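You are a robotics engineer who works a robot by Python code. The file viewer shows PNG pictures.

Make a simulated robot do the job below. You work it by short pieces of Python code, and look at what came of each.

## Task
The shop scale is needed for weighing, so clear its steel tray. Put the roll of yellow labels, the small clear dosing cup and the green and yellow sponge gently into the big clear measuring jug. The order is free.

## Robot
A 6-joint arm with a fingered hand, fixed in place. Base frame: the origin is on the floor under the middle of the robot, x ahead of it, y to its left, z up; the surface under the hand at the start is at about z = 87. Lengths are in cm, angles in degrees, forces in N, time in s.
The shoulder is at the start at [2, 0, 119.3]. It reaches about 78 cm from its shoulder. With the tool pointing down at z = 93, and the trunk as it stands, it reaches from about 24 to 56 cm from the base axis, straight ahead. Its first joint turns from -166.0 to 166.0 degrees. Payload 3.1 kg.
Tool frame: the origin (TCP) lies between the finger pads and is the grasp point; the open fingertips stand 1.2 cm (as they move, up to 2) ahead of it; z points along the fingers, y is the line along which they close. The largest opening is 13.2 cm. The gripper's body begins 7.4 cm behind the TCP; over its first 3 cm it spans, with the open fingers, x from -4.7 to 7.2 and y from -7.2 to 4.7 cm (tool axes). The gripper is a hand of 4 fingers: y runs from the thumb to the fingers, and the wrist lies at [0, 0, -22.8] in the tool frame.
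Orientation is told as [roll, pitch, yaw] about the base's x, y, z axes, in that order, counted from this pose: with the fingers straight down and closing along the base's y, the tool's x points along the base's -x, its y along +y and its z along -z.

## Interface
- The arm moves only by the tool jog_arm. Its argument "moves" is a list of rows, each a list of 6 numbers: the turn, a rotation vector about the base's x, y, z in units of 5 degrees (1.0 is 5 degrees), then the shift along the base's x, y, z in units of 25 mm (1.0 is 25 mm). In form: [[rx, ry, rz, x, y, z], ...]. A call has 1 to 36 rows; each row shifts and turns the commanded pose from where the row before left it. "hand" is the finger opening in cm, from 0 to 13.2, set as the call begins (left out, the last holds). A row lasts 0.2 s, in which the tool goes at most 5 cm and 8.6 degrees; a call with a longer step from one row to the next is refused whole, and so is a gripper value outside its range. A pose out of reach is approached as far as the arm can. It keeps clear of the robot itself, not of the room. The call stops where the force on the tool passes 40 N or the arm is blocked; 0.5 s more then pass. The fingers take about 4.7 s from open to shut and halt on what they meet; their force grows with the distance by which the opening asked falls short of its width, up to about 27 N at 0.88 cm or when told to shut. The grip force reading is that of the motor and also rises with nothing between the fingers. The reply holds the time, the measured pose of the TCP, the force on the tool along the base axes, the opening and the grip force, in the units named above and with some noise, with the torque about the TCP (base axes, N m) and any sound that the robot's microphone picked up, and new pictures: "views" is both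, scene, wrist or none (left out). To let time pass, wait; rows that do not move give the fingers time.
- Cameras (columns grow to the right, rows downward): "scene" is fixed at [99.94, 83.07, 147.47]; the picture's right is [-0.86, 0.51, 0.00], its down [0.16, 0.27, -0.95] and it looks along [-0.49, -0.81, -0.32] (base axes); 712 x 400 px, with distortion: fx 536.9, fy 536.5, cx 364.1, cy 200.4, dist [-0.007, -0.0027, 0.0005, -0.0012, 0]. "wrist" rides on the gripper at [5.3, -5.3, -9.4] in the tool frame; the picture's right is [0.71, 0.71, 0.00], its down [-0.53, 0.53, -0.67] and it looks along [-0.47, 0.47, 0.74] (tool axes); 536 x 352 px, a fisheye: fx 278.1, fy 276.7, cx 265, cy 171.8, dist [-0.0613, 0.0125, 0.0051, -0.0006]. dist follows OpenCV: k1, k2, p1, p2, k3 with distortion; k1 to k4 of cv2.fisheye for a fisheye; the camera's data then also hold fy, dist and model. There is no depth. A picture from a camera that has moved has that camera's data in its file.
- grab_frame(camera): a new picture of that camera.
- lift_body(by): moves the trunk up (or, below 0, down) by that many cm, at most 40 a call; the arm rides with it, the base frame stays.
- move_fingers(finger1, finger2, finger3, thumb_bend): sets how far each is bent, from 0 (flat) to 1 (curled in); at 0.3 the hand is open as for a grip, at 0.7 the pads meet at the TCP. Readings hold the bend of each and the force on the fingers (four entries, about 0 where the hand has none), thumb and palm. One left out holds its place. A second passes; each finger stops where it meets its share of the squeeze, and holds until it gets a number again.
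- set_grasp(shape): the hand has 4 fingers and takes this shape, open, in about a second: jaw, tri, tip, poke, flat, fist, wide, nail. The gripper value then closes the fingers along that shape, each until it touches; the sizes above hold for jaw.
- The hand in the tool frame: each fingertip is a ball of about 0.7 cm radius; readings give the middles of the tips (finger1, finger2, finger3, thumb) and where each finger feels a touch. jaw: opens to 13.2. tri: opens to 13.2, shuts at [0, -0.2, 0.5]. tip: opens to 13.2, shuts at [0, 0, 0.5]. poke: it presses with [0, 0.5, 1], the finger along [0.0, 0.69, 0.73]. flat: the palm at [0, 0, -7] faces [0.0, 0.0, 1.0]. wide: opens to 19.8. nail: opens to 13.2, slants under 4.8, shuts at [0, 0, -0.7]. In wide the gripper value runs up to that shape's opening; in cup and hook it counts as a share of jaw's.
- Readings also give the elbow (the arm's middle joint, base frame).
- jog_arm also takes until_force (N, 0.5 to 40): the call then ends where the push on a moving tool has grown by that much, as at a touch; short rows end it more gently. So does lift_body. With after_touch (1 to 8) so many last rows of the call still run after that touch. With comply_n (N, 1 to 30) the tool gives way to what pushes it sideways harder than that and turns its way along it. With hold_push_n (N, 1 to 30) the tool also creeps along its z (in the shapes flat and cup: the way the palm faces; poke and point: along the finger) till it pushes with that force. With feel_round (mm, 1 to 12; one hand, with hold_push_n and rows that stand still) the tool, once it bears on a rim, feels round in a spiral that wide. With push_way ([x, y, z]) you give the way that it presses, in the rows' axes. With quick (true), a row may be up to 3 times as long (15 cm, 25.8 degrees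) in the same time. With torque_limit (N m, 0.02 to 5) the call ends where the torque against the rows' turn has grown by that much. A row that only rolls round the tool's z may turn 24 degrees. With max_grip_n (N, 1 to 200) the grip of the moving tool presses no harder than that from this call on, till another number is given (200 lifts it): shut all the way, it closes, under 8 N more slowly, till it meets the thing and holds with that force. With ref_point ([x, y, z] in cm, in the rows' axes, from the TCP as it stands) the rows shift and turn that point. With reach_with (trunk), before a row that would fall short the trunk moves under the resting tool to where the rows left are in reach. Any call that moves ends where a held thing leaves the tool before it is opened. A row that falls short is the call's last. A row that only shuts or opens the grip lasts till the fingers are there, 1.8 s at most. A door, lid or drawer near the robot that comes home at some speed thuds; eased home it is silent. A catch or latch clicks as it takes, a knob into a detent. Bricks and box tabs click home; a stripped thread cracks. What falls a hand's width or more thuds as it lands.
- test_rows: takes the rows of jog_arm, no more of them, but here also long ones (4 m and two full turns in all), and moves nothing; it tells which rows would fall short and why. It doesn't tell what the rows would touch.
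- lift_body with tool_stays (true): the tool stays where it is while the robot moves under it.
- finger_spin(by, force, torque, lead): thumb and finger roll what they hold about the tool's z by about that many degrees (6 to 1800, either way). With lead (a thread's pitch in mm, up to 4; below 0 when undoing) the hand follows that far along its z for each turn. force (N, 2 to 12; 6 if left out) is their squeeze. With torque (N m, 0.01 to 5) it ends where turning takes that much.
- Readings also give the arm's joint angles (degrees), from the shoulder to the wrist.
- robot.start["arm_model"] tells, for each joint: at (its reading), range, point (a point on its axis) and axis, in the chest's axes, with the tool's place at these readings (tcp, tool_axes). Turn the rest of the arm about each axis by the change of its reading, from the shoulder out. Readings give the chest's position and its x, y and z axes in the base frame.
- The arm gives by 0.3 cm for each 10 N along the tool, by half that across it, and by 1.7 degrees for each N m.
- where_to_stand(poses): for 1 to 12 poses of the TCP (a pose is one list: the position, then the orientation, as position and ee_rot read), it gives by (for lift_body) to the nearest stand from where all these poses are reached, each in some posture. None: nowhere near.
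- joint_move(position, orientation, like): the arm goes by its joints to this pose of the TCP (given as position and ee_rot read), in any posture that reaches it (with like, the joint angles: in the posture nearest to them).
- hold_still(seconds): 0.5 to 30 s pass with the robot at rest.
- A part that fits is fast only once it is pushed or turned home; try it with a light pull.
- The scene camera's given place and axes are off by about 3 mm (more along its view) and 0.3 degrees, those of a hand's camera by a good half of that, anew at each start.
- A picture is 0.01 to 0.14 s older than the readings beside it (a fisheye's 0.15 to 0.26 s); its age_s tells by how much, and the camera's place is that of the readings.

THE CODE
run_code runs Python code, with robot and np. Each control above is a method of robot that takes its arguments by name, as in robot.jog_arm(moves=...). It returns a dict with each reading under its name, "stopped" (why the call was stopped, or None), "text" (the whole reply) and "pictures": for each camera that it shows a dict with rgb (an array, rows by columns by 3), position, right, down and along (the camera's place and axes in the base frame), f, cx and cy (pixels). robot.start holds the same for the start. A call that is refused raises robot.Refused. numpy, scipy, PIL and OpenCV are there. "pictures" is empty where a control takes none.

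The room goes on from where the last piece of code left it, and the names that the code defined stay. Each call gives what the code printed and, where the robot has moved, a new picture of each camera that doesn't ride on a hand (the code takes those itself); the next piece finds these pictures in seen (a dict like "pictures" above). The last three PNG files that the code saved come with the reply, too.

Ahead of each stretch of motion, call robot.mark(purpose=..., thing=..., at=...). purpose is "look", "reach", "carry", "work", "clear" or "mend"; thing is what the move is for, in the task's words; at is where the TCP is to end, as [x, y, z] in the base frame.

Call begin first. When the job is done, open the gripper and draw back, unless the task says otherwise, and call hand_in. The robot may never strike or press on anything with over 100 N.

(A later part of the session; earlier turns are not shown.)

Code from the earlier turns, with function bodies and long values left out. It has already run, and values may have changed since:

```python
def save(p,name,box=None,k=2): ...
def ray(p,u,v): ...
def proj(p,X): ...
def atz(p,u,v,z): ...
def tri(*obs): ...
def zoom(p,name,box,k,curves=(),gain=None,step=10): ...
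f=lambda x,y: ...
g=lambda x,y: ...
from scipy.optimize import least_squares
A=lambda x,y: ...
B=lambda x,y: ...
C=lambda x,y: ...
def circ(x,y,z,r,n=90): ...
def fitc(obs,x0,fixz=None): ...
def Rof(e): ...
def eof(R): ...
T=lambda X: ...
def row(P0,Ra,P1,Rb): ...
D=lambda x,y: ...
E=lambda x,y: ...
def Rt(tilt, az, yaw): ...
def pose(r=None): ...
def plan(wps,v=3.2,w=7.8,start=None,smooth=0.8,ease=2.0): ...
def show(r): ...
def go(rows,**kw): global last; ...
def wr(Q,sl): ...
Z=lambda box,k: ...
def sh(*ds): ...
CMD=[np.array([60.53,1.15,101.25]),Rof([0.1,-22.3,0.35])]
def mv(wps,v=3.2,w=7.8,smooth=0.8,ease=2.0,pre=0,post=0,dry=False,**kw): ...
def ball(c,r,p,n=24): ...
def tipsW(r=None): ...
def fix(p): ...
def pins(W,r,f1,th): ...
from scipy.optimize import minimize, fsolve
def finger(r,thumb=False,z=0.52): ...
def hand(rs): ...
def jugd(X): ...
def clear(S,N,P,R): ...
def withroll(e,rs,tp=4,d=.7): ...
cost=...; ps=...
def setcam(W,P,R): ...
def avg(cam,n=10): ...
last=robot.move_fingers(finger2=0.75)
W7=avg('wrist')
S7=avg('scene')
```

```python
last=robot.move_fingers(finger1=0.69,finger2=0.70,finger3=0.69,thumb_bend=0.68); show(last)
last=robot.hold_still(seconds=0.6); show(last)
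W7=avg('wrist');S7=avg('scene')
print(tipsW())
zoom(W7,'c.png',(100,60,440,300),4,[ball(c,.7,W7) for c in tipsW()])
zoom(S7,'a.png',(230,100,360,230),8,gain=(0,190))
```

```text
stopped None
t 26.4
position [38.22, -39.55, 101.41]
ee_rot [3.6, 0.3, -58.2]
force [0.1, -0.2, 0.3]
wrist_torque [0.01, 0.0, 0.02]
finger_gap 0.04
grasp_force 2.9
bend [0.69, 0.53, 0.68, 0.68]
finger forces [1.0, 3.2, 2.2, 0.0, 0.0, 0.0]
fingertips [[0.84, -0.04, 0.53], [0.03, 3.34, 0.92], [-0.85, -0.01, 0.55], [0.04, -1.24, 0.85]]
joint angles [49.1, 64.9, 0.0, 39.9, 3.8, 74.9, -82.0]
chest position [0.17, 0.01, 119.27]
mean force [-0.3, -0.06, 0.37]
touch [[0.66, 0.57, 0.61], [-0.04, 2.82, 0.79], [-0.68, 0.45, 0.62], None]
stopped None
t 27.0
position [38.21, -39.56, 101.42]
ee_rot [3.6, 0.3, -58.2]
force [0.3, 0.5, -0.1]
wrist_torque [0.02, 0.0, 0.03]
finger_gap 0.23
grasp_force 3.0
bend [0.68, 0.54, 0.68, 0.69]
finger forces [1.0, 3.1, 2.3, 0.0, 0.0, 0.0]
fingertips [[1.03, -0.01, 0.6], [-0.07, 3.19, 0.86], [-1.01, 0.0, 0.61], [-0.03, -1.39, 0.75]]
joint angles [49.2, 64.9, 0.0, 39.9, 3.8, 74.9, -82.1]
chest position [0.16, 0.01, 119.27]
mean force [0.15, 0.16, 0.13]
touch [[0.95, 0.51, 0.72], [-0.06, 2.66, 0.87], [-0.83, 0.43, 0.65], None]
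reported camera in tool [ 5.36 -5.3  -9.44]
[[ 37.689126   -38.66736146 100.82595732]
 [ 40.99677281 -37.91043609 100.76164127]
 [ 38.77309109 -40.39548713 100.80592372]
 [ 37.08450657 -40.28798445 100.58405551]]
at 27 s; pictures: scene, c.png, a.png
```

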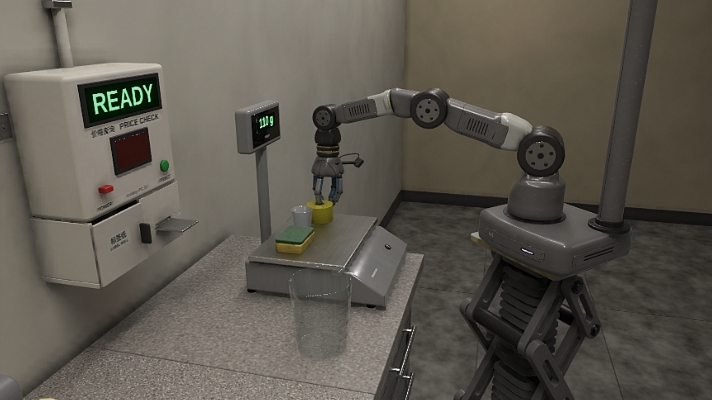

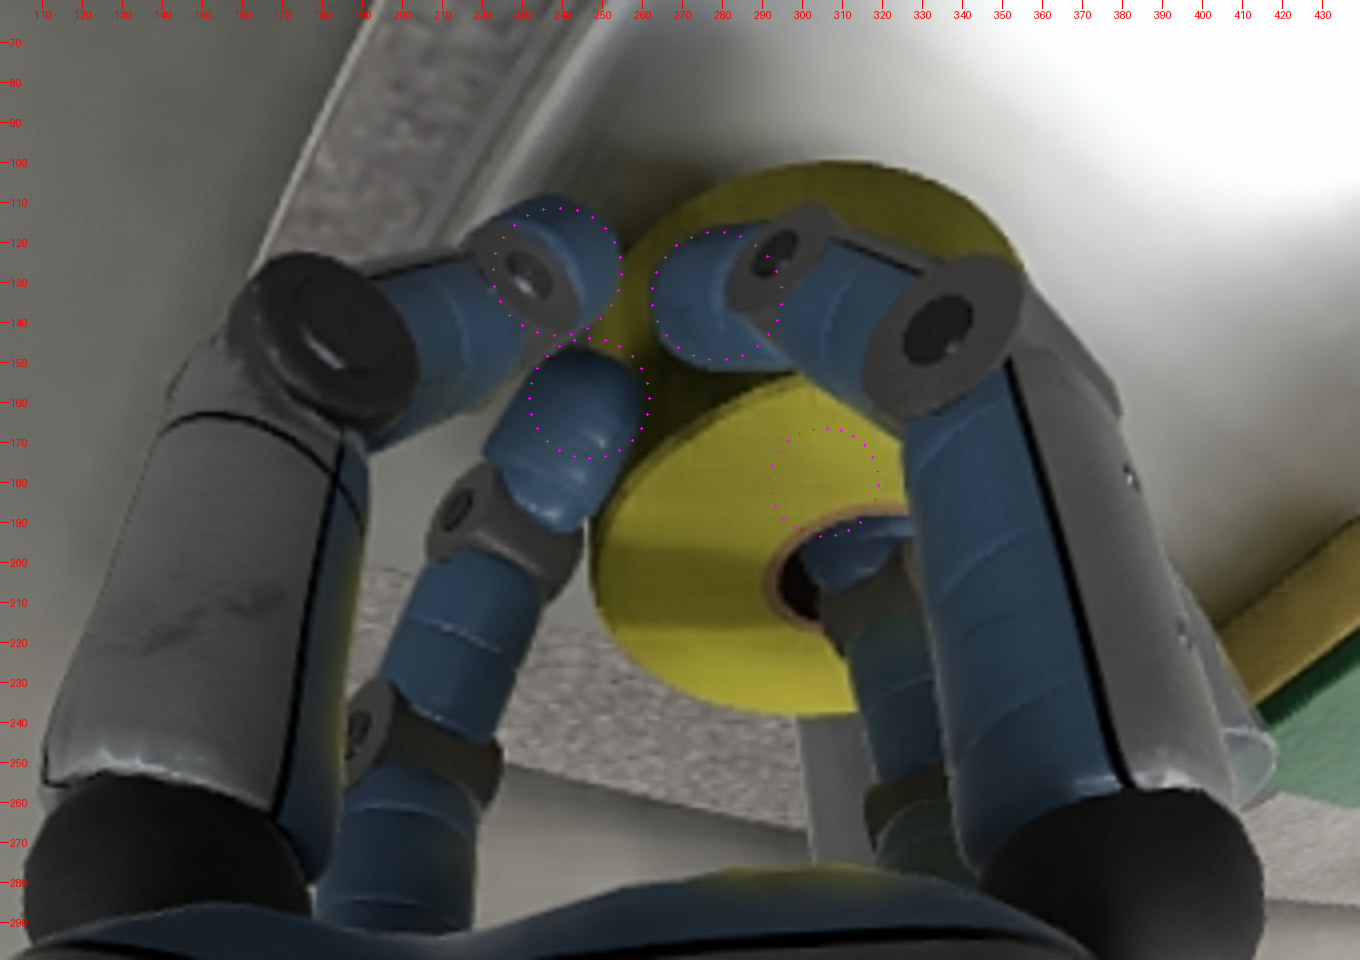

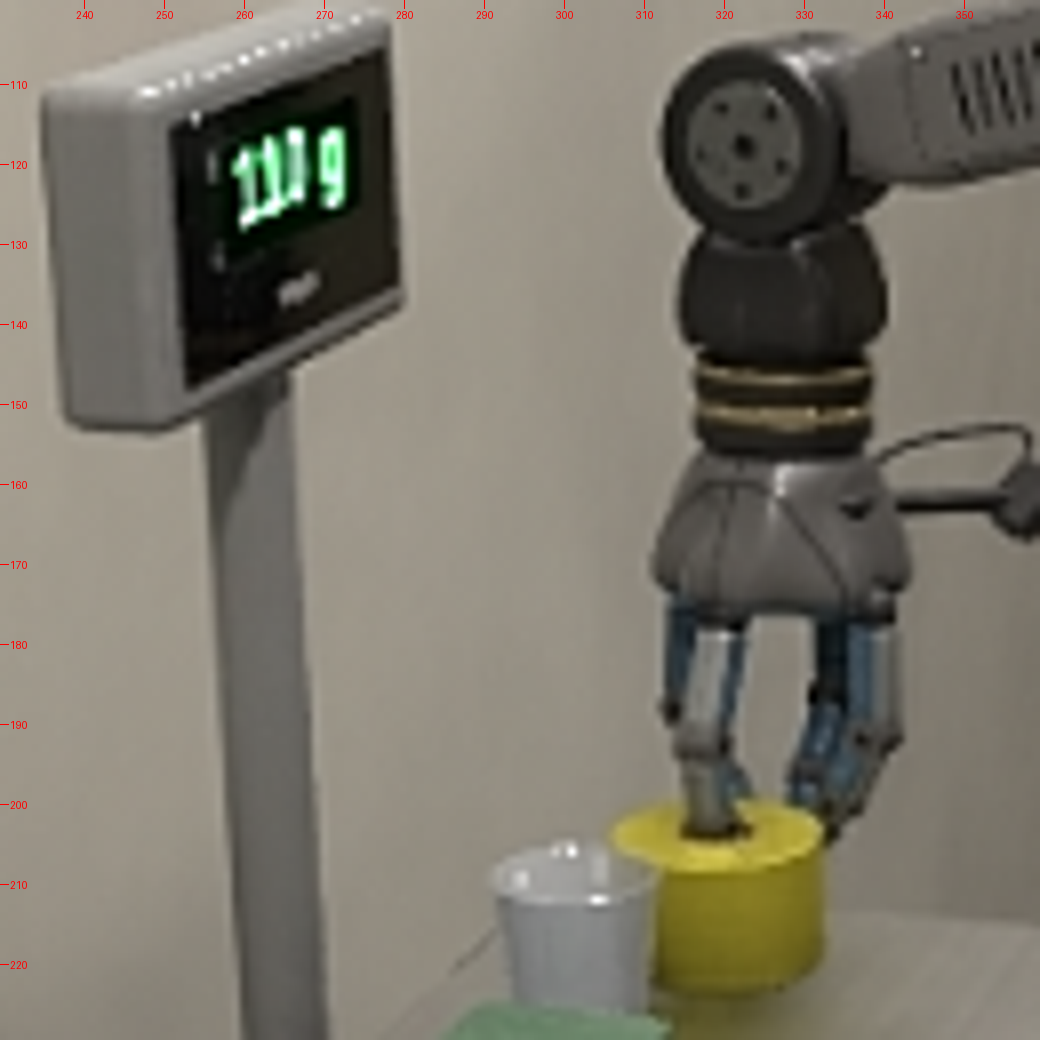

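```python
go([[0]*6]*1,max_grip_n=24)
if last['finger forces'][1]<5:
    last=robot.move_fingers(finger2=0.70); show(last)
W7=avg('wrist');S7=avg('scene')
zoom(W7,'c.png',(100,60,440,300),4,[ball(c,.7,W7) for c in tipsW()])
zoom(S7,'a.png',(230,100,360,230),8,gain=(0,190))
```

```text
stopped None
t 27.6
position [38.21, -39.57, 101.42]
ee_rot [3.6, 0.3, -58.2]
force [-0.8, 0.3, 0.1]
wrist_torque [-0.01, 0.02, 0.01]
finger_gap 0.01
grasp_force 3.7
bend [0.7, 0.53, 0.68, 0.69]
finger forces [1.0, 3.3, 2.8, 0.0, 0.0, 0.1]
fingertips [[0.73, 0.04, 0.48], [-0.07, 3.19, 0.86], [-0.92, 0.05, 0.58], [0.01, -1.17, 0.72]]
joint angles [49.1, 64.9, 0.0, 39.9, 3.8, 74.9, -82.0]
chest position [0.17, 0.01, 119.27]
mean force [-0.06, 0.1, 0.29]
touch [[0.62, 0.65, 0.5], [0.11, 2.76, 0.8], [-0.7, 0.53, 0.59], None]
joints allow a turn about the tool's z of [250.0, -90.0]
stopped None
t 28.5
position [38.22, -39.58, 101.43]
ee_rot [3.7, 0.3, -58.1]
force [0.8, -0.5, 0.8]
wrist_torque [0.0, 0.02, 0.0]
finger_gap 0.16
grasp_force 5.2
bend [0.66, 0.54, 0.68, 0.69]
finger forces [0.8, 5.0, 3.7, 0.1, 0.0, 0.0]
fingertips [[1.05, -0.06, 0.71], [-0.07, 3.19, 0.86], [-0.92, 0.05, 0.58], [0.01, -1.17, 0.72]]
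joint angles [49.2, 64.9, 0.0, 39.9, 3.8, 74.9, -82.0]
chest position [0.17, 0.0, 119.27]
mean force [0.17, -0.16, 0.04]
touch [[1.07, 0.59, 0.76], [0.14, 2.64, 0.86], [-0.74, 0.36, 0.62], None]
reported camera in tool [ 5.37 -5.27 -9.43]
at 29 s; pictures: scene, c.png, a.png
```

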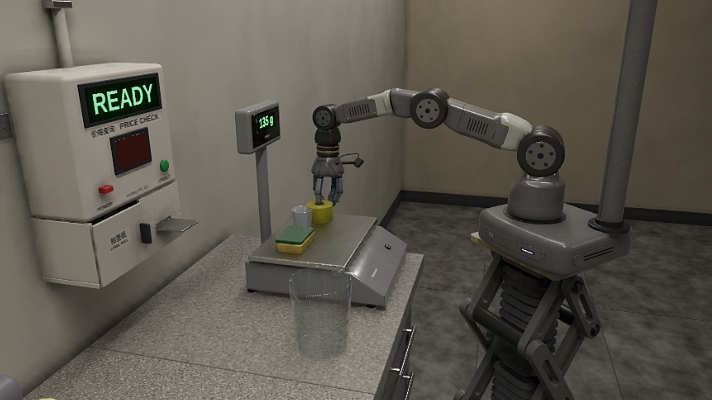

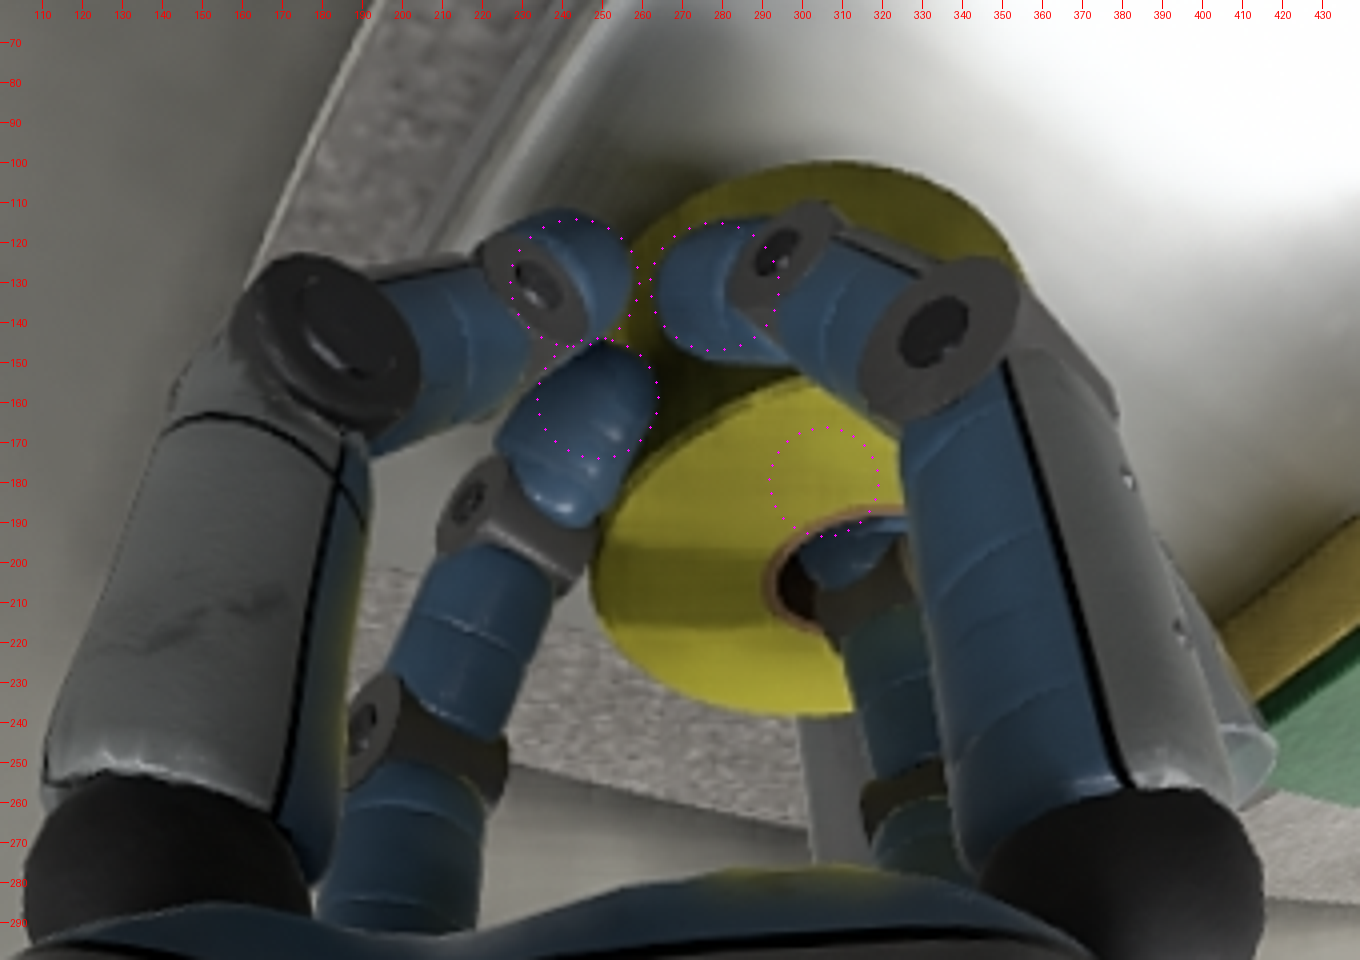

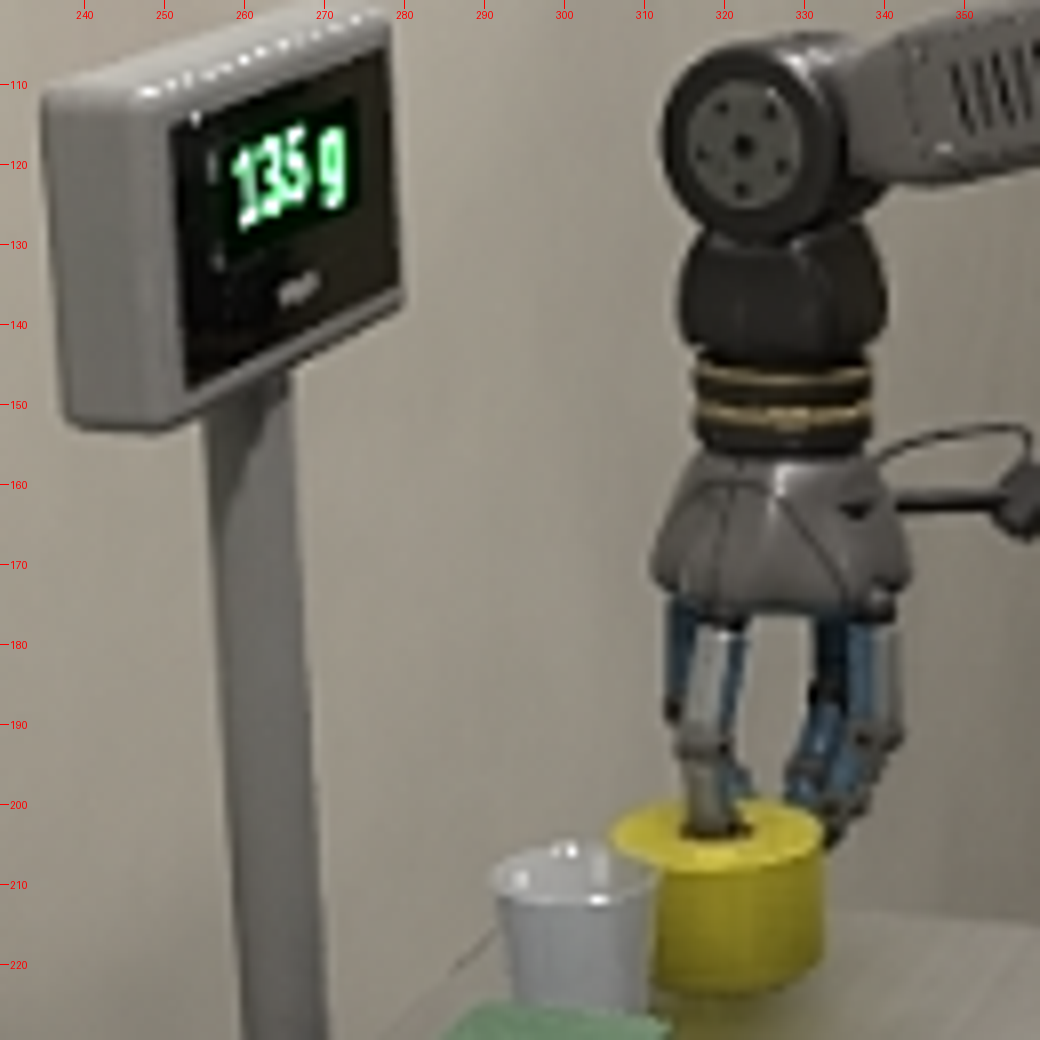

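```python
robot.mark(purpose='carry',thing='roll of yellow labels',at=[62.9,0.8,94.3])
go(sh((0,0,.3),(0,0,.5),(0,0,.6),(0,0,.4),(0,0,0)))
W8=avg('wrist');S8=avg('scene')
zoom(W8,'c.png',(100,60,440,300),4,[ball(c,.7,W8) for c in tipsW()])
zoom(S8,'a.png',(230,100,360,230),8,gain=(0,190))
```

```text
stopped None
t 29.8
position [38.06, -39.42, 103.15]
ee_rot [3.6, 0.3, -58.1]
force [-0.3, 0.2, -1.8]
wrist_torque [-0.02, 0.07, 0.01]
finger_gap 0.16
grasp_force 4.4
bend [0.66, 0.54, 0.68, 0.69]
finger forces [1.1, 4.7, 3.4, 0.0, 0.0, 0.0]
fingertips [[1.05, -0.06, 0.71], [-0.07, 3.19, 0.86], [-0.92, 0.05, 0.58], [0.01, -1.17, 0.72]]
joint angles [49.1, 63.6, 0.0, 38.7, 3.7, 77.4, -81.8]
chest position [0.17, 0.01, 119.27]
touch [[1.17, 0.61, 0.72], [-0.04, 2.75, 0.97], [-0.7, 0.42, 0.75], None]
joints allow a turn about the tool's z of [250.0, -90.0]
reported camera in tool [ 5.31 -5.36 -9.44]
at 30 s; pictures: scene, c.png, a.png
```

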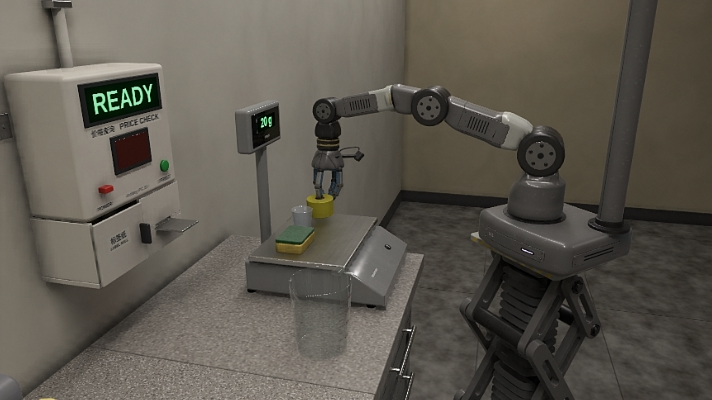

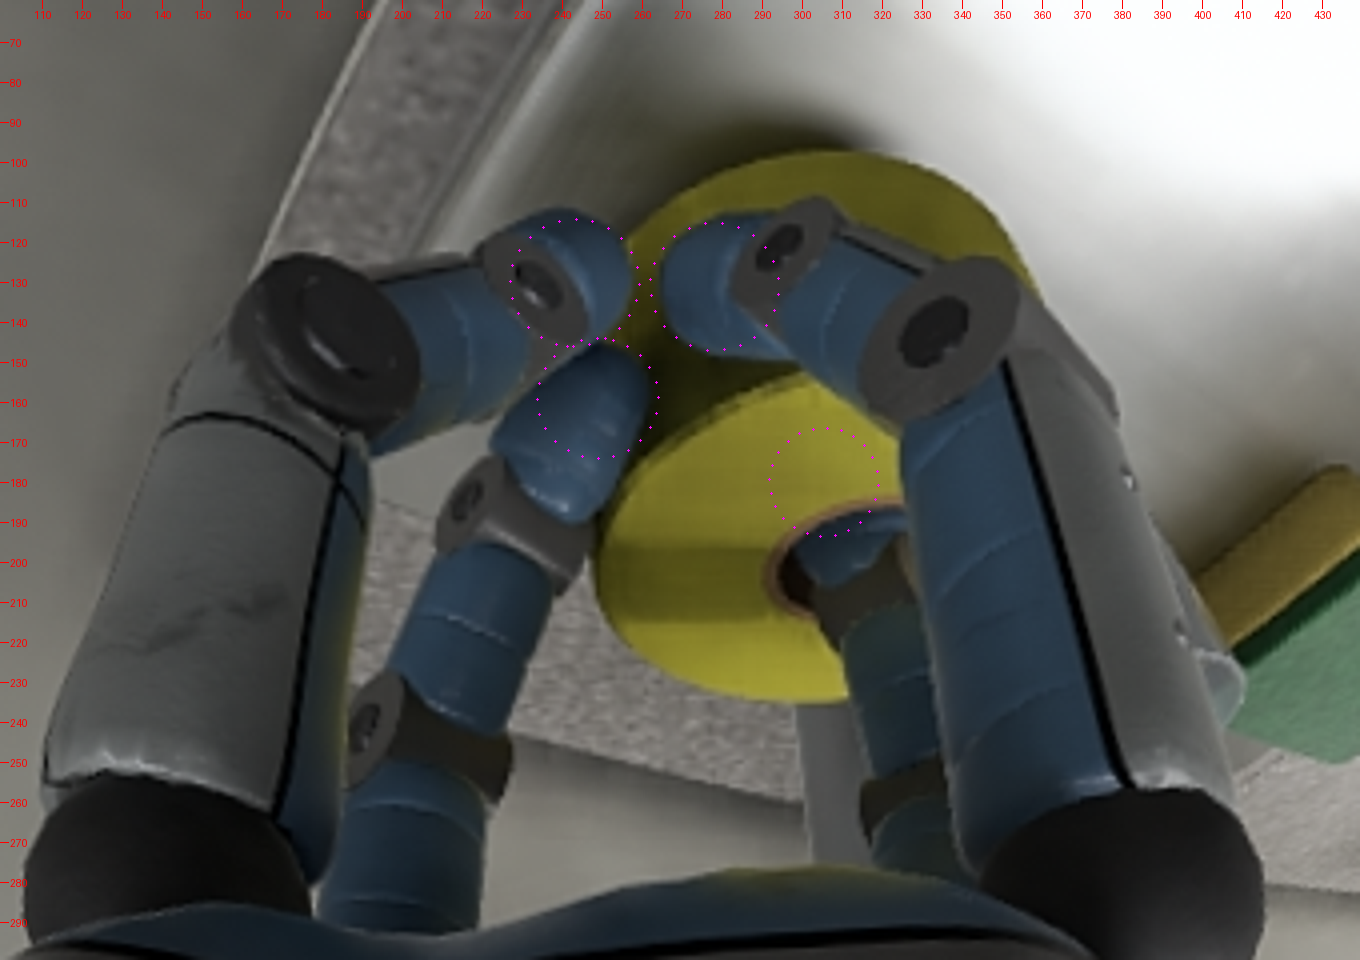

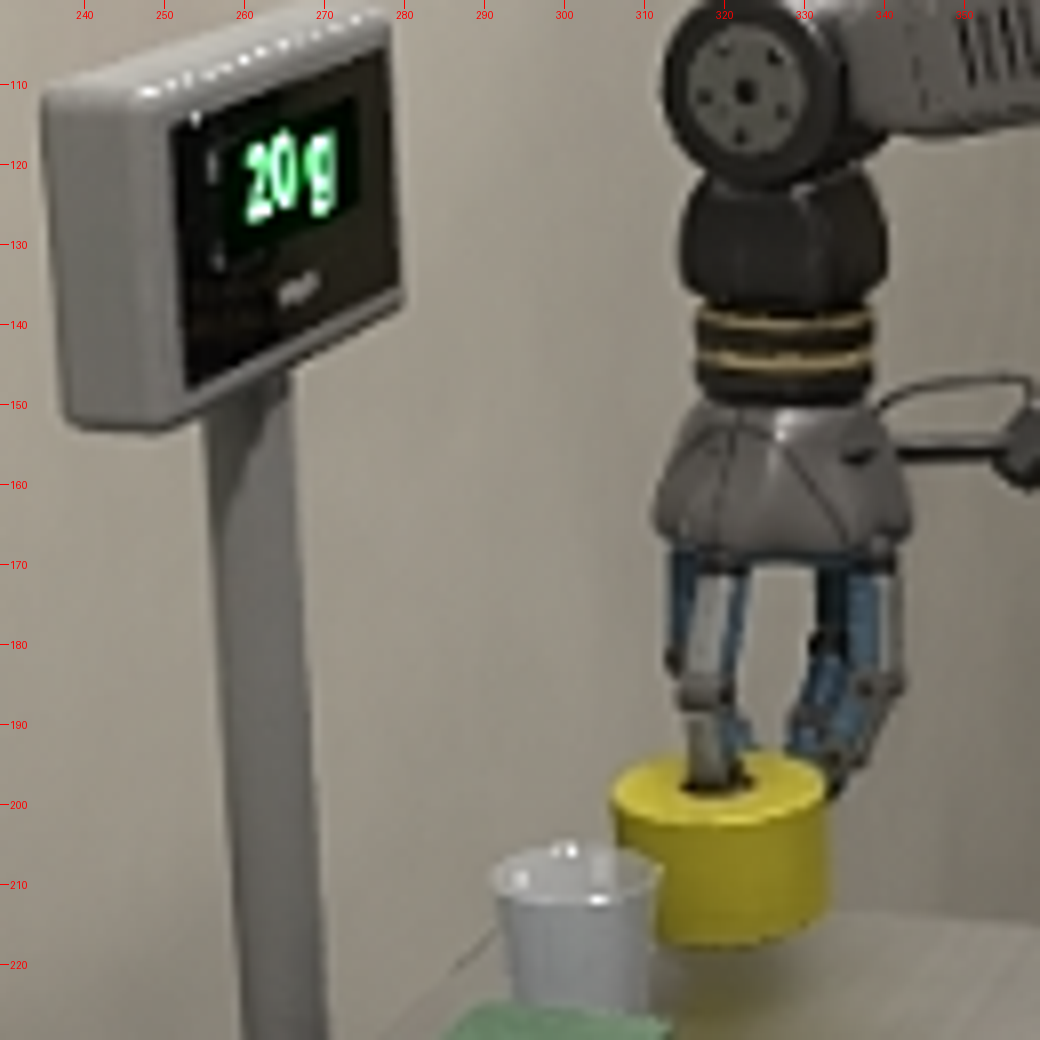

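```python
P,R=pose()
F=Z((100,60),4)
tp=[F(*q) for q in [(596,570),(612,510),(650,460),(720,408),(800,378),(612,620),(660,668),(740,697),(820,703)]]
bt=[F(*q) for q in [(640,232),(700,182),(760,158),(820,150),(890,160),(960,192),(1010,245)]]
def cylres(q,W,P,R,sets):
    a=np.array([q[3],q[4],1.]);a/=np.linalg.norm(a);out=[]
    for pts,h,r in sets:
        c=q[:3]+h*a
        for u,v in pts:
            o,d=ray(W,u,v);o=(o-P)@R;d=d@R
            X=o+d*((c-o)@a)/(d@a); out.append(np.linalg.norm(X-c)-r)
    return out
r=least_squares(lambda q:cylres(q,W8,P,R,[(tp,0,3.43),(bt,4.5,3.45)])+[.5*(q[1]-3.9)],[0,3.9,0,0,0]); print(r.x.round(3),np.abs(r.fun).max())
def ring(c,a,r,n=36):
    a=a/np.linalg.norm(a);u=np.cross(a,[1,0,0.]);u/=np.linalg.norm(u);v=np.cross(a,u);t=np.linspace(0,2*np.pi,n,endpoint=False)
    return c+r*(np.outer(np.cos(t),u)+np.outer(np.sin(t),v))
rc=r.x[:3];ra=np.array([r.x[3],r.x[4],1]);ra/=np.linalg.norm(ra)
S,N=hand([1.0,3.2,1.0,1.2]);X=np.vstack([ring(rc,ra,3.45),ring(rc+4.5*ra,ra,3.45)])
S=np.vstack([S,np.c_[X,np.zeros(72)]]);N=N+['ro']*72
r=minimize(cost,[62.6,1.0,17,-1],method='Nelder-Mead'); Pq,Rq=ps(r.x)
print(r.x.round(2),Pq.round(2),clear(S,N,Pq,Rq)[1])
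CMD[0],CMD[1]=pose()
wps=[([37.2,-38.0,109.5],Rt(4,32,-55)),([50,-17,112],Rt(9,0,10)),([62.7,0.9,109.6],Rt(20,-8,75))]
Q,sl=mv(wps,dry=True,w=7.5)
zoom(S8,'a.png',(275,255,365,370),10,[circ(60.55,1.25,101.4,5.85),circ(60.55,1.25,87.2,4.9)],gain=(50,170))
```

```text
[-2.170e-01  4.069e+00  1.090e-01  2.000e-03 -7.600e-02] 0.08465731151646838
[62.63  0.68 21.39 -6.  ] [62.63  0.68 94.51] {'f1': 0.87, 'f2': 0.55, 'f3': 1.03, 'f4': 0.31, 'pa': 0.33, 'br': 4.19, 'ca': 3.66, 'ro': 0.38}
22 rows; wrist max 54.2 every row is in reach
at 30 s; pictures: scene, a.png
```

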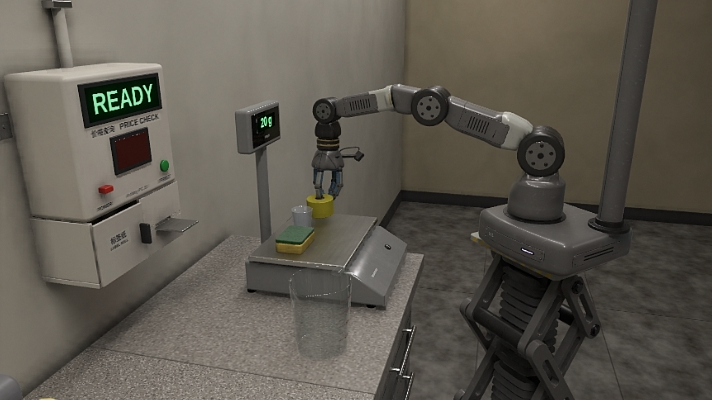

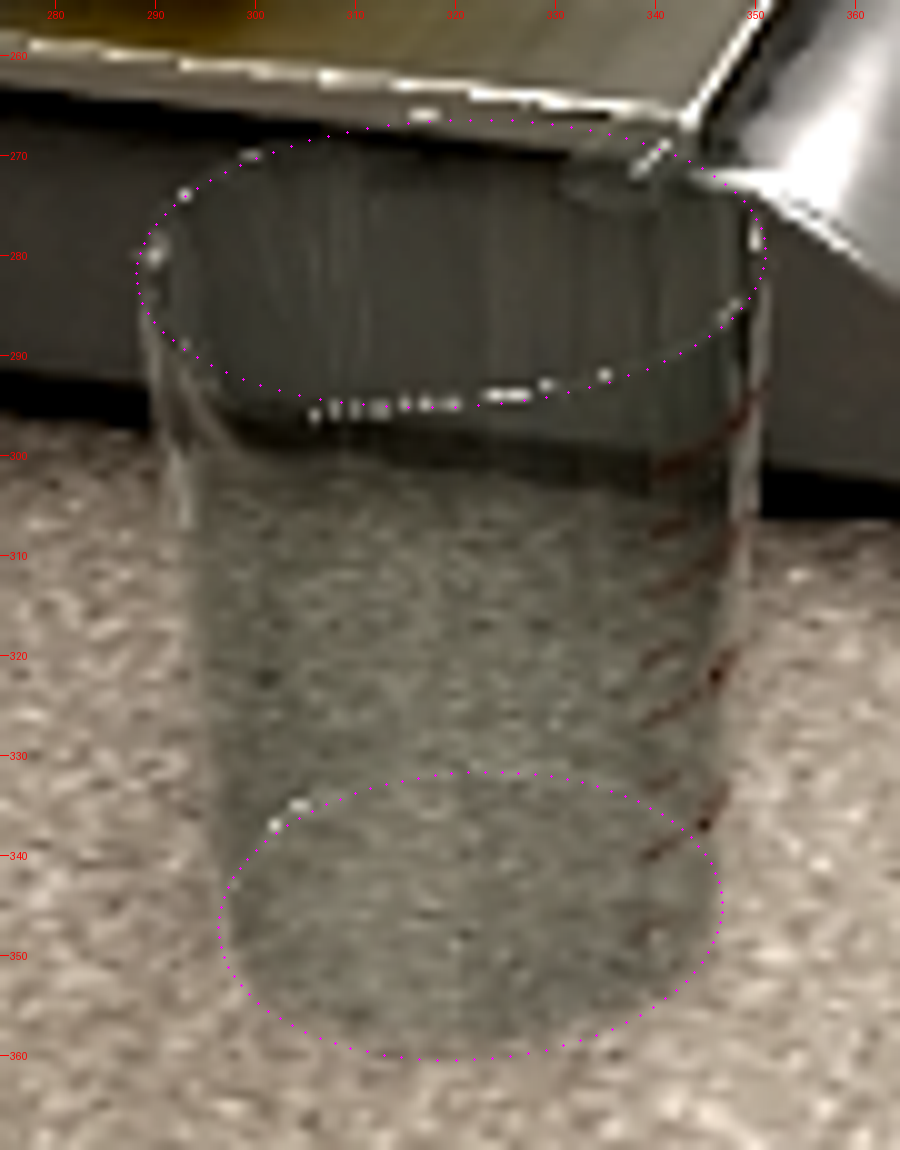

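```python
wps=[([37.2,-38.0,109.5],Rt(4,32,-55)),([50,-17,112],Rt(9,0,10)),([62.6,0.8,109.6],Rt(21,-12,75))]
Q,sl=mv(wps,w=6.8,v=2.8,post=1)
W9=avg('wrist');S9=avg('scene')
P,R=pose()
JUG=np.array([60.6,1.25])
cv=[circ(*JUG,101.35,5.9),circ(*JUG,87.3,4.8),S[-72:,:3]@R.T+P]
zoom(W9,'c.png',(100,0,440,300),4,cv,gain=(30,230))
zoom(S9,'a.png',(255,160,385,370),6,cv,gain=(0,190))
```

```text
25 rows; wrist max 53.9 every row is in reach
stopped None
t 35.7
position [62.56, 1.0, 109.67]
ee_rot [-20.3, -1.5, 75.3]
force [-0.4, -0.8, -0.9]
wrist_torque [-0.03, -0.04, 0.02]
finger_gap 0.16
grasp_force 4.3
bend [0.66, 0.54, 0.68, 0.69]
finger forces [1.1, 4.9, 3.1, 0.0, 0.0, 0.0]
fingertips [[1.05, -0.06, 0.71], [-0.07, 3.19, 0.86], [-0.92, 0.05, 0.58], [0.01, -1.17, 0.72]]
joint angles [-2.6, 59.5, 0.0, 35.9, -5.2, 64.7, -161.0]
chest position [0.21, 0.09, 119.32]
touch [[1.08, 0.6, 0.79], [0.07, 2.7, 0.87], [-0.69, 0.37, 0.7], None]
joints allow a turn about the tool's z of [330.0, -10.0]
reported camera in tool [ 5.24 -5.32 -9.41]
at 36 s; pictures: scene, c.png, a.png
```

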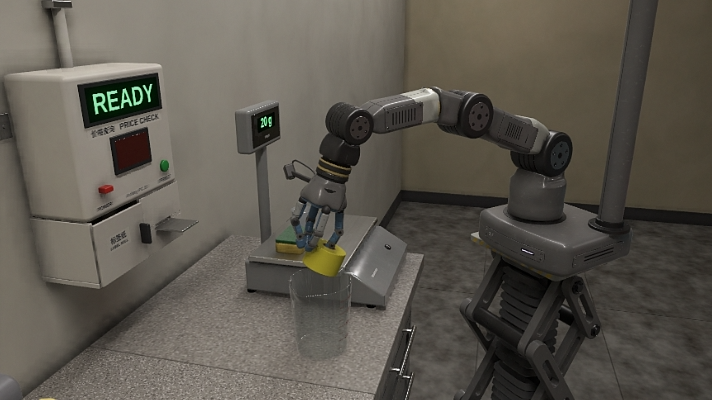

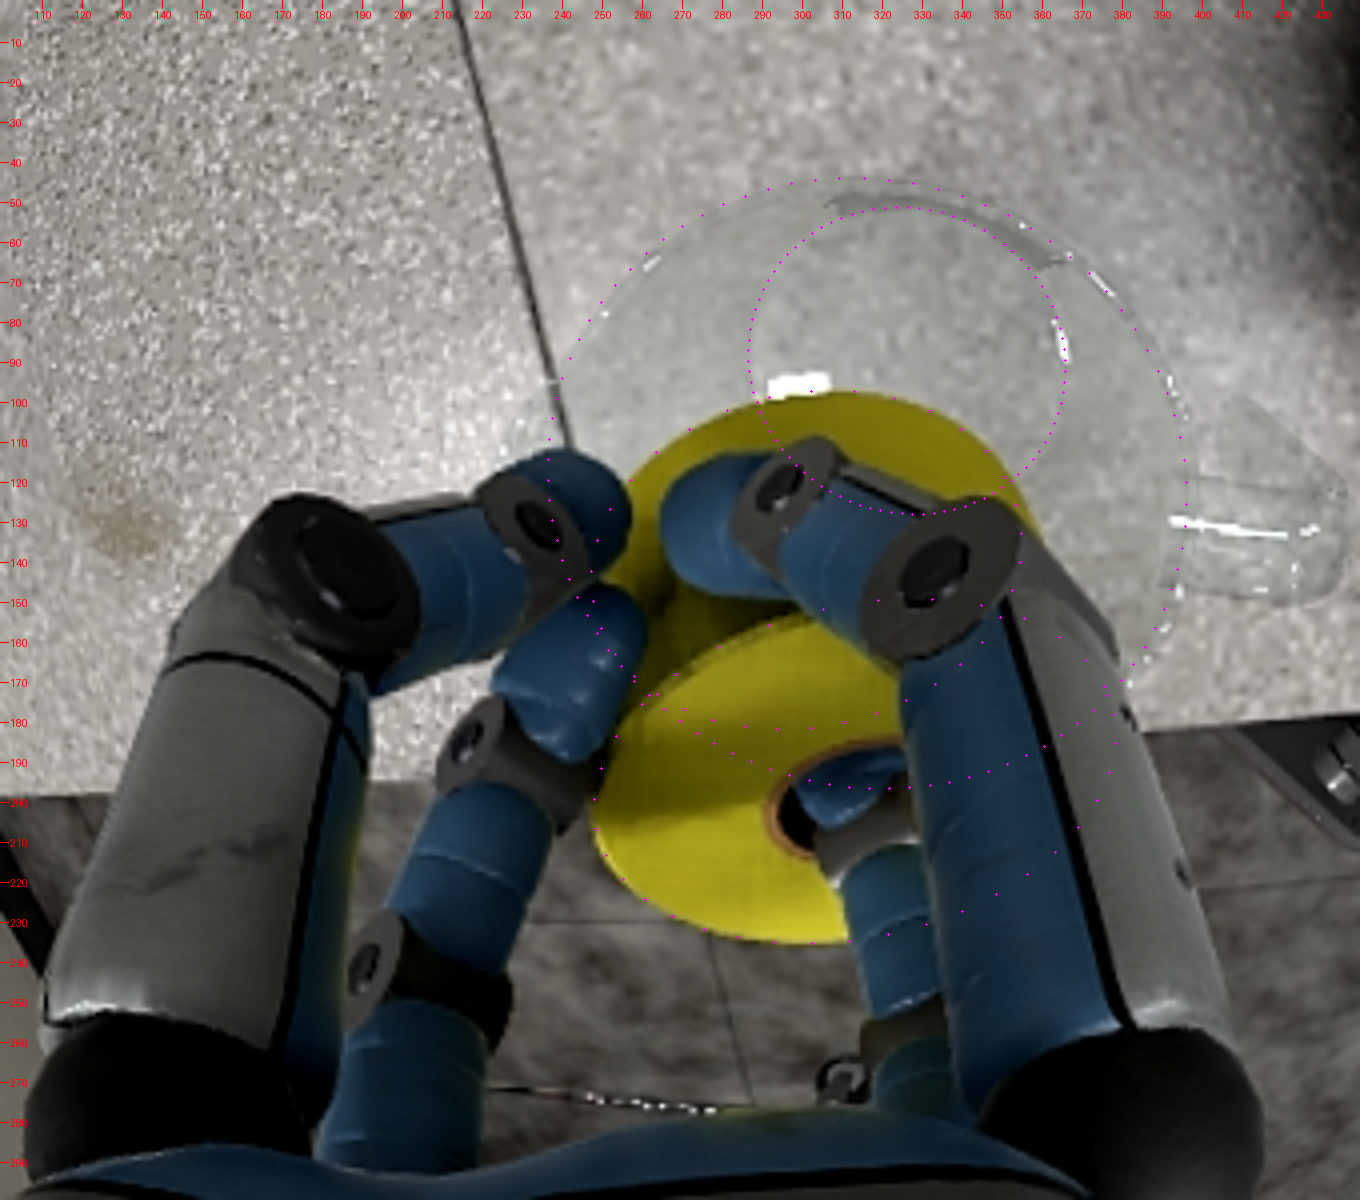

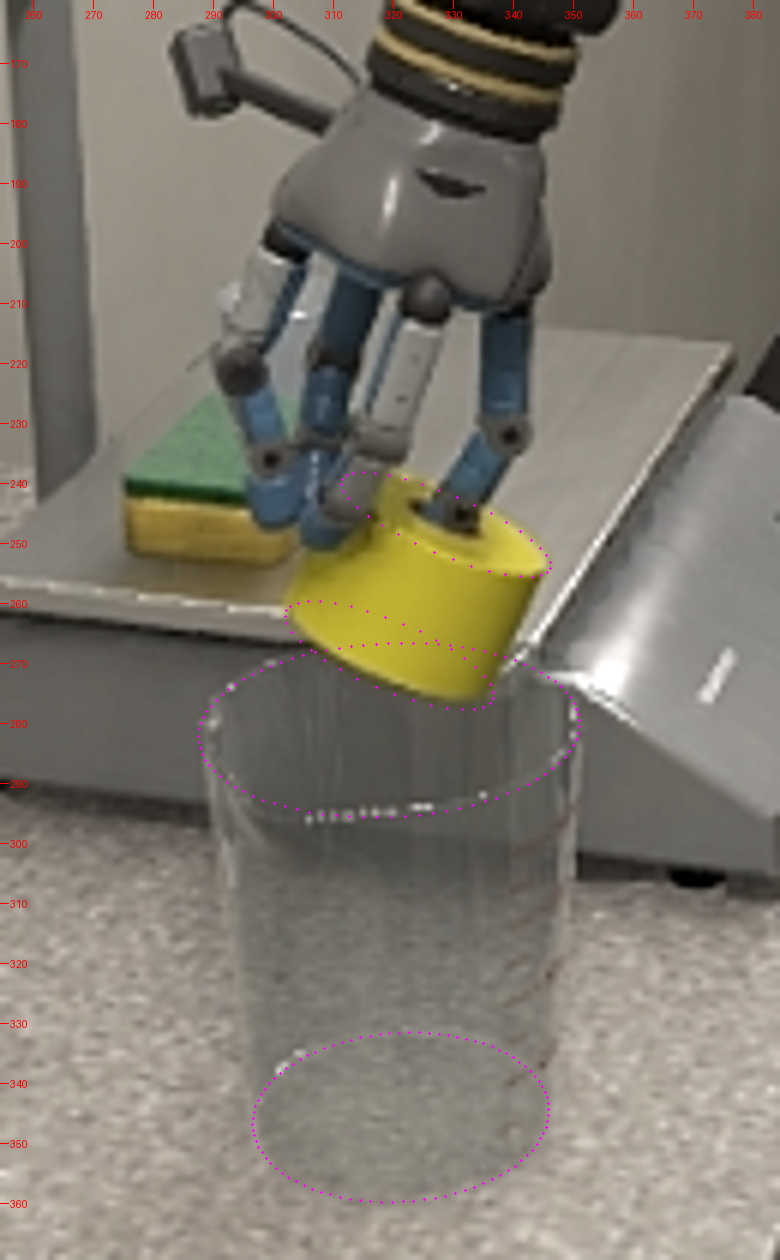

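```python
Pq=np.array([62.65,0.72,95.0]);Rq=Rt(20.8,-13,77)
for z in (105,102,99,97,95,94.4): print(z,clear(S,N,np.array([Pq[0],Pq[1],z]),Rq)[1])
CMD[0]=np.array([62.6,0.95,109.62])
Q,sl=mv([(Pq,Rq)],v=1.0,until_force=3,post=1)
W10=avg('wrist');S10=avg('scene')
P,R=pose();print(clear(S,N,P,R)[1],'lowest',(S[-72:,:3]@R.T+P)[:,2].min())
cv=[circ(*JUG,101.35,5.9),circ(*JUG,87.3,4.8),S[-72:,:3]@R.T+P]
zoom(W10,'c.png',(60,0,480,352),3,cv,gain=(0,230))
zoom(S10,'a.png',(265,220,385,370),8,cv,gain=(0,190))
```

```text
105 {'f1': 3.81, 'f2': 3.77, 'f3': 3.84, 'f4': 3.56, 'pa': 8.84, 'br': 9, 'ca': 9, 'ro': 1.16}
102 {'f1': 2.33, 'f2': 1.87, 'f3': 2.4, 'f4': 1.69, 'pa': 5.9, 'br': 9, 'ca': 9, 'ro': 0.79}
99 {'f1': 1.25, 'f2': 0.88, 'f3': 1.35, 'f4': 1.03, 'pa': 3.05, 'br': 8.39, 'ca': 8.0, 'ro': 0.59}
97 {'f1': 1.05, 'f2': 0.75, 'f3': 1.15, 'f4': 0.37, 'pa': 1.46, 'br': 6.47, 'ca': 6.02, 'ro': 0.46}
95 {'f1': 0.92, 'f2': 0.62, 'f3': 1.02, 'f4': 0.24, 'pa': 0.71, 'br': 4.54, 'ca': 4.06, 'ro': 0.33}
94.4 {'f1': 0.88, 'f2': 0.58, 'f3': 0.98, 'f4': 0.2, 'pa': 0.51, 'br': 3.96, 'ca': 3.47, 'ro': 0.29}
18 rows; wrist max 53.9 every row is in reach
stopped None
t 42.0
position [62.61, 0.48, 95.17]
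ee_rot [-20.3, -0.4, 77.0]
force [0.0, -0.3, -1.7]
wrist_torque [0.01, -0.04, 0.0]
finger_gap 0.16
grasp_force 4.1
bend [0.66, 0.54, 0.68, 0.69]
finger forces [1.2, 4.9, 3.2, 0.0, 0.0, 0.1]
fingertips [[1.05, -0.06, 0.71], [-0.07, 3.19, 0.86], [-0.92, 0.05, 0.58], [0.01, -1.17, 0.72]]
joint angles [-2.2, 70.3, 0.0, 45.5, -6.9, 44.6, -160.7]
chest position [0.21, 0.1, 119.32]
touch [[1.16, 0.6, 0.72], [-0.03, 2.68, 0.92], [-0.67, 0.35, 0.62], None]
joints allow a turn about the tool's z of [330.0, -10.0]
reported camera in tool [ 5.36 -5.34 -9.28]
{'f1': 0.66, 'f2': 0.65, 'f3': 1.28, 'f4': 0.18, 'pa': 0.75, 'br': 4.59, 'ca': 4.25, 'ro': 0.35} lowest 88.128937516849
at 42 s; pictures: scene, c.png, a.png
```

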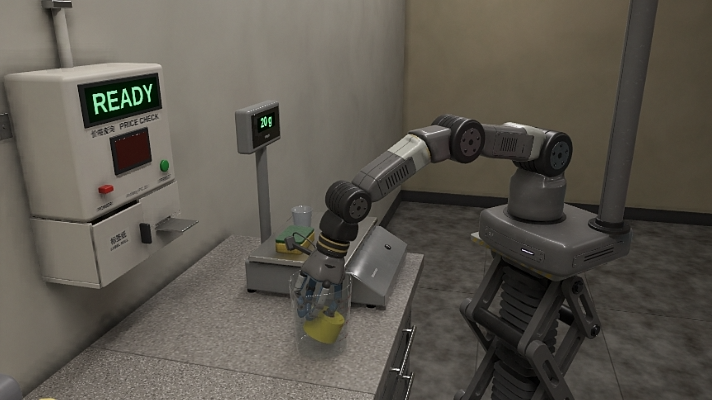

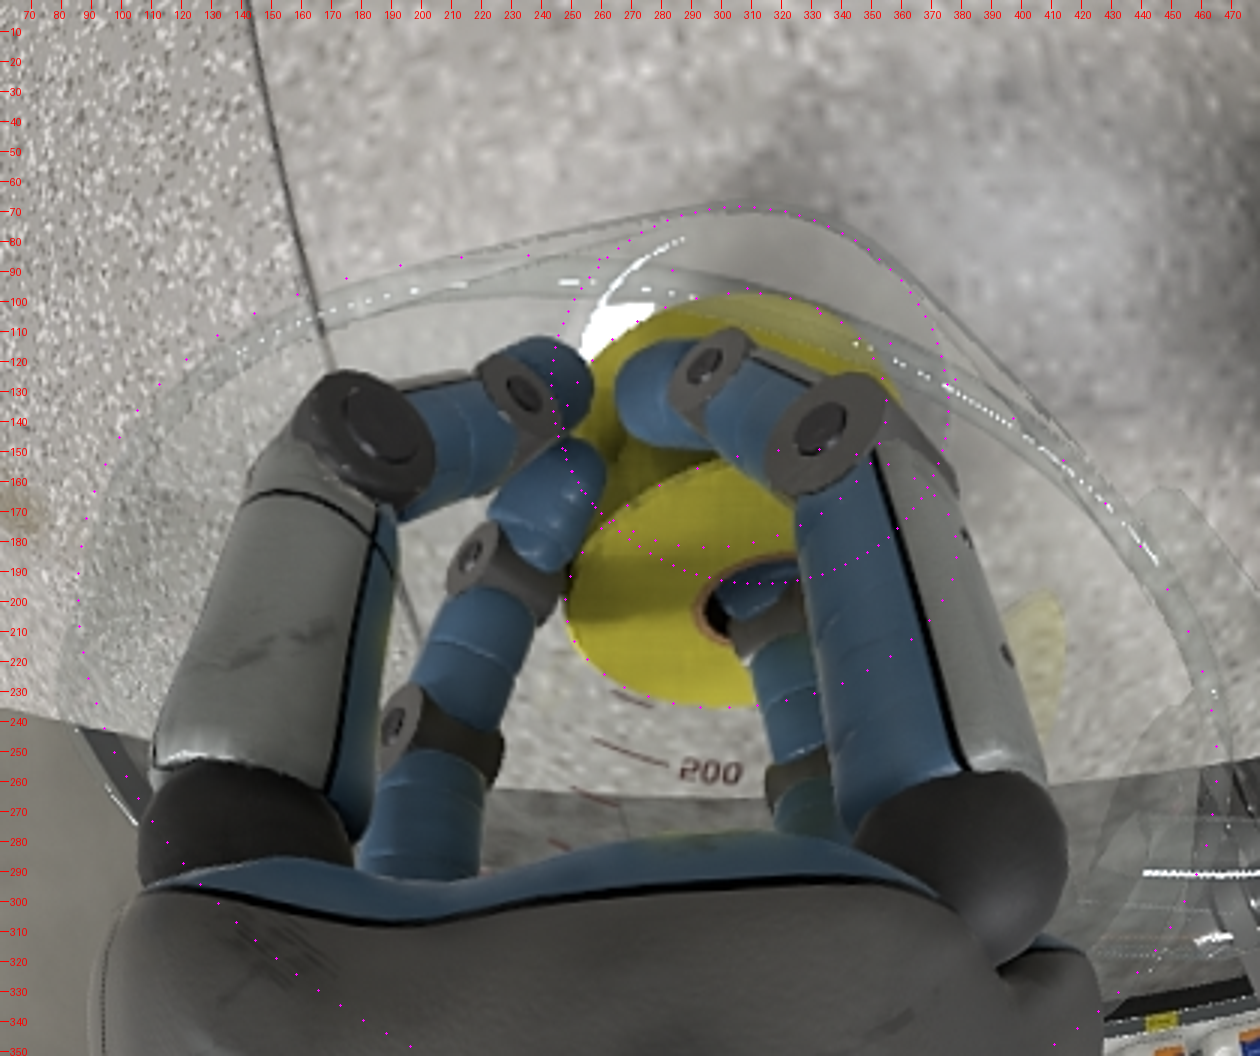

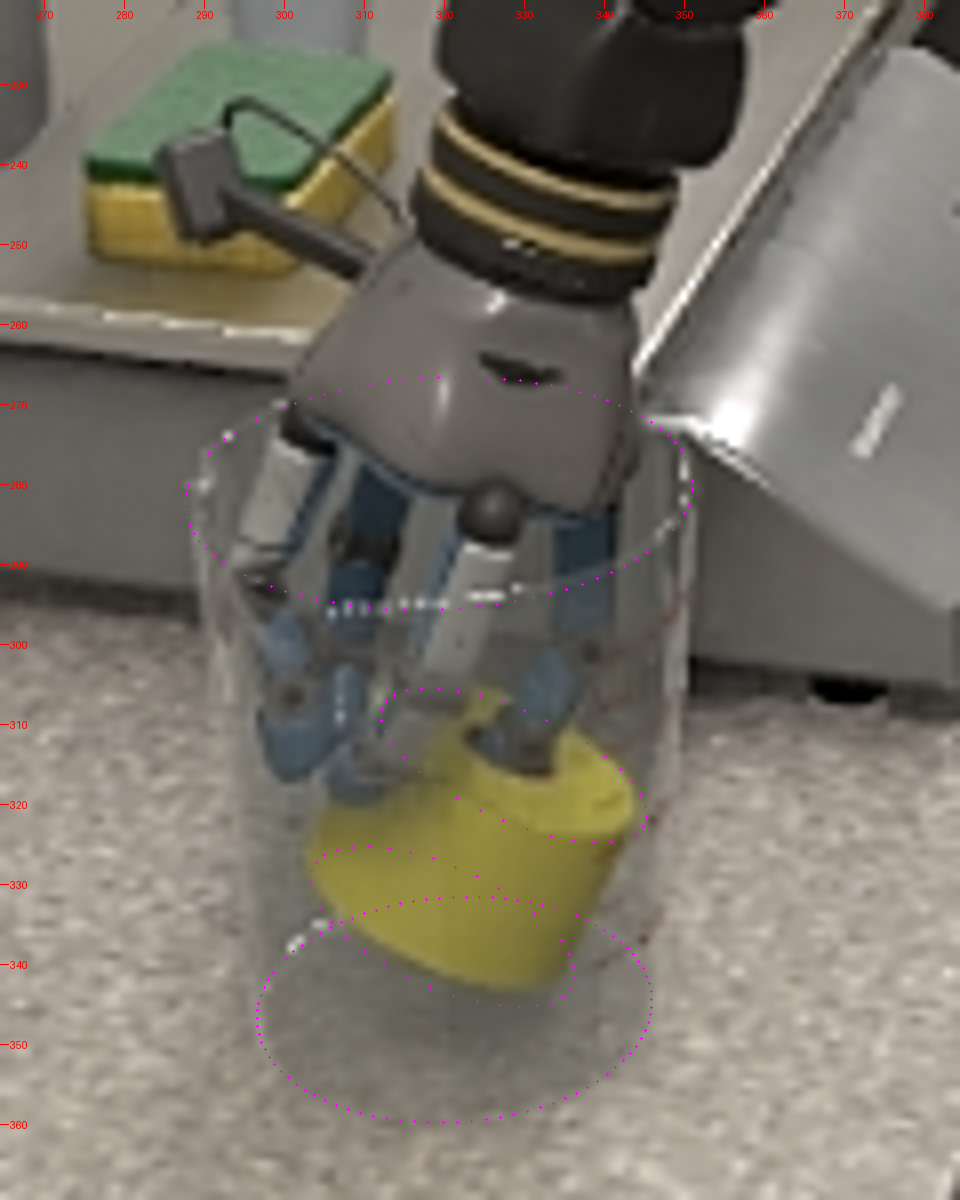

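```python
CMD[0],CMD[1]=pose()
Pq=np.array([62.6,0.65,93.6]);Rq=Rt(19,-13,77)
print(clear(S,N,Pq,Rq)[1])
Q,sl=mv([(Pq,Rq)],v=.3,w=1,ease=1,until_force=2.5,post=2)
W10=avg('wrist');S10=avg('scene')
P,R=pose();print(clear(S,N,P,R)[1],'lowest',(S[-72:,:3]@R.T+P)[:,2].min())
cv=[circ(*JUG,101.35,5.9),circ(*JUG,87.3,4.8),S[-72:,:3]@R.T+P]
zoom(W10,'c.png',(60,0,480,352),3,cv,gain=(0,230))
zoom(S10,'a.png',(265,220,385,370),8,cv,gain=(0,190))
```

```text
{'f1': 0.73, 'f2': 0.55, 'f3': 0.99, 'f4': 0.04, 'pa': 0.49, 'br': 3.12, 'ca': 2.73, 'ro': 0.14}
9 rows; wrist max 53.5 every row is in reach
stopped stopped in row 8: the force on the tool changed by as much as was asked; the commanded pose now lies on the row's line, as far along as the tool got
t 44.2
position [62.53, 0.66, 93.69]
ee_rot [-19.0, 0.0, 77.0]
force [-0.8, -0.2, -0.9]
wrist_torque [0.04, 0.05, -0.01]
finger_gap 0.0
grasp_force 6.2
bend [0.72, 0.54, 0.68, 0.69]
finger forces [3.3, 6.1, 2.9, 0.0, 0.0, 0.0]
fingertips [[0.56, -0.06, 0.29], [0.0, 3.16, 0.91], [-1.06, 0.03, 0.55], [0.01, -1.17, 0.72]]
joint angles [-2.4, 73.4, 0.0, 42.0, -6.9, 46.4, -160.6]
chest position [0.18, 0.1, 119.32]
touch [[0.47, 0.52, 0.23], [-0.03, 2.73, 0.95], [-0.81, 0.4, 0.46], None]
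joints allow a turn about the tool's z of [330.0, -10.0]
stopped in row 8 the force on the tool changed by as much as was asked; the commanded pose now lies on the row's line, as far along as the tool got
reported camera in tool [ 5.4  -5.31 -9.51]
{'f1': 0.75, 'f2': 0.49, 'f3': 1.02, 'f4': 0.11, 'pa': 0.47, 'br': 3.22, 'ca': 2.8, 'ro': 0.08} lowest 86.76342191122924
at 44 s; pictures: scene, c.png, a.png
```

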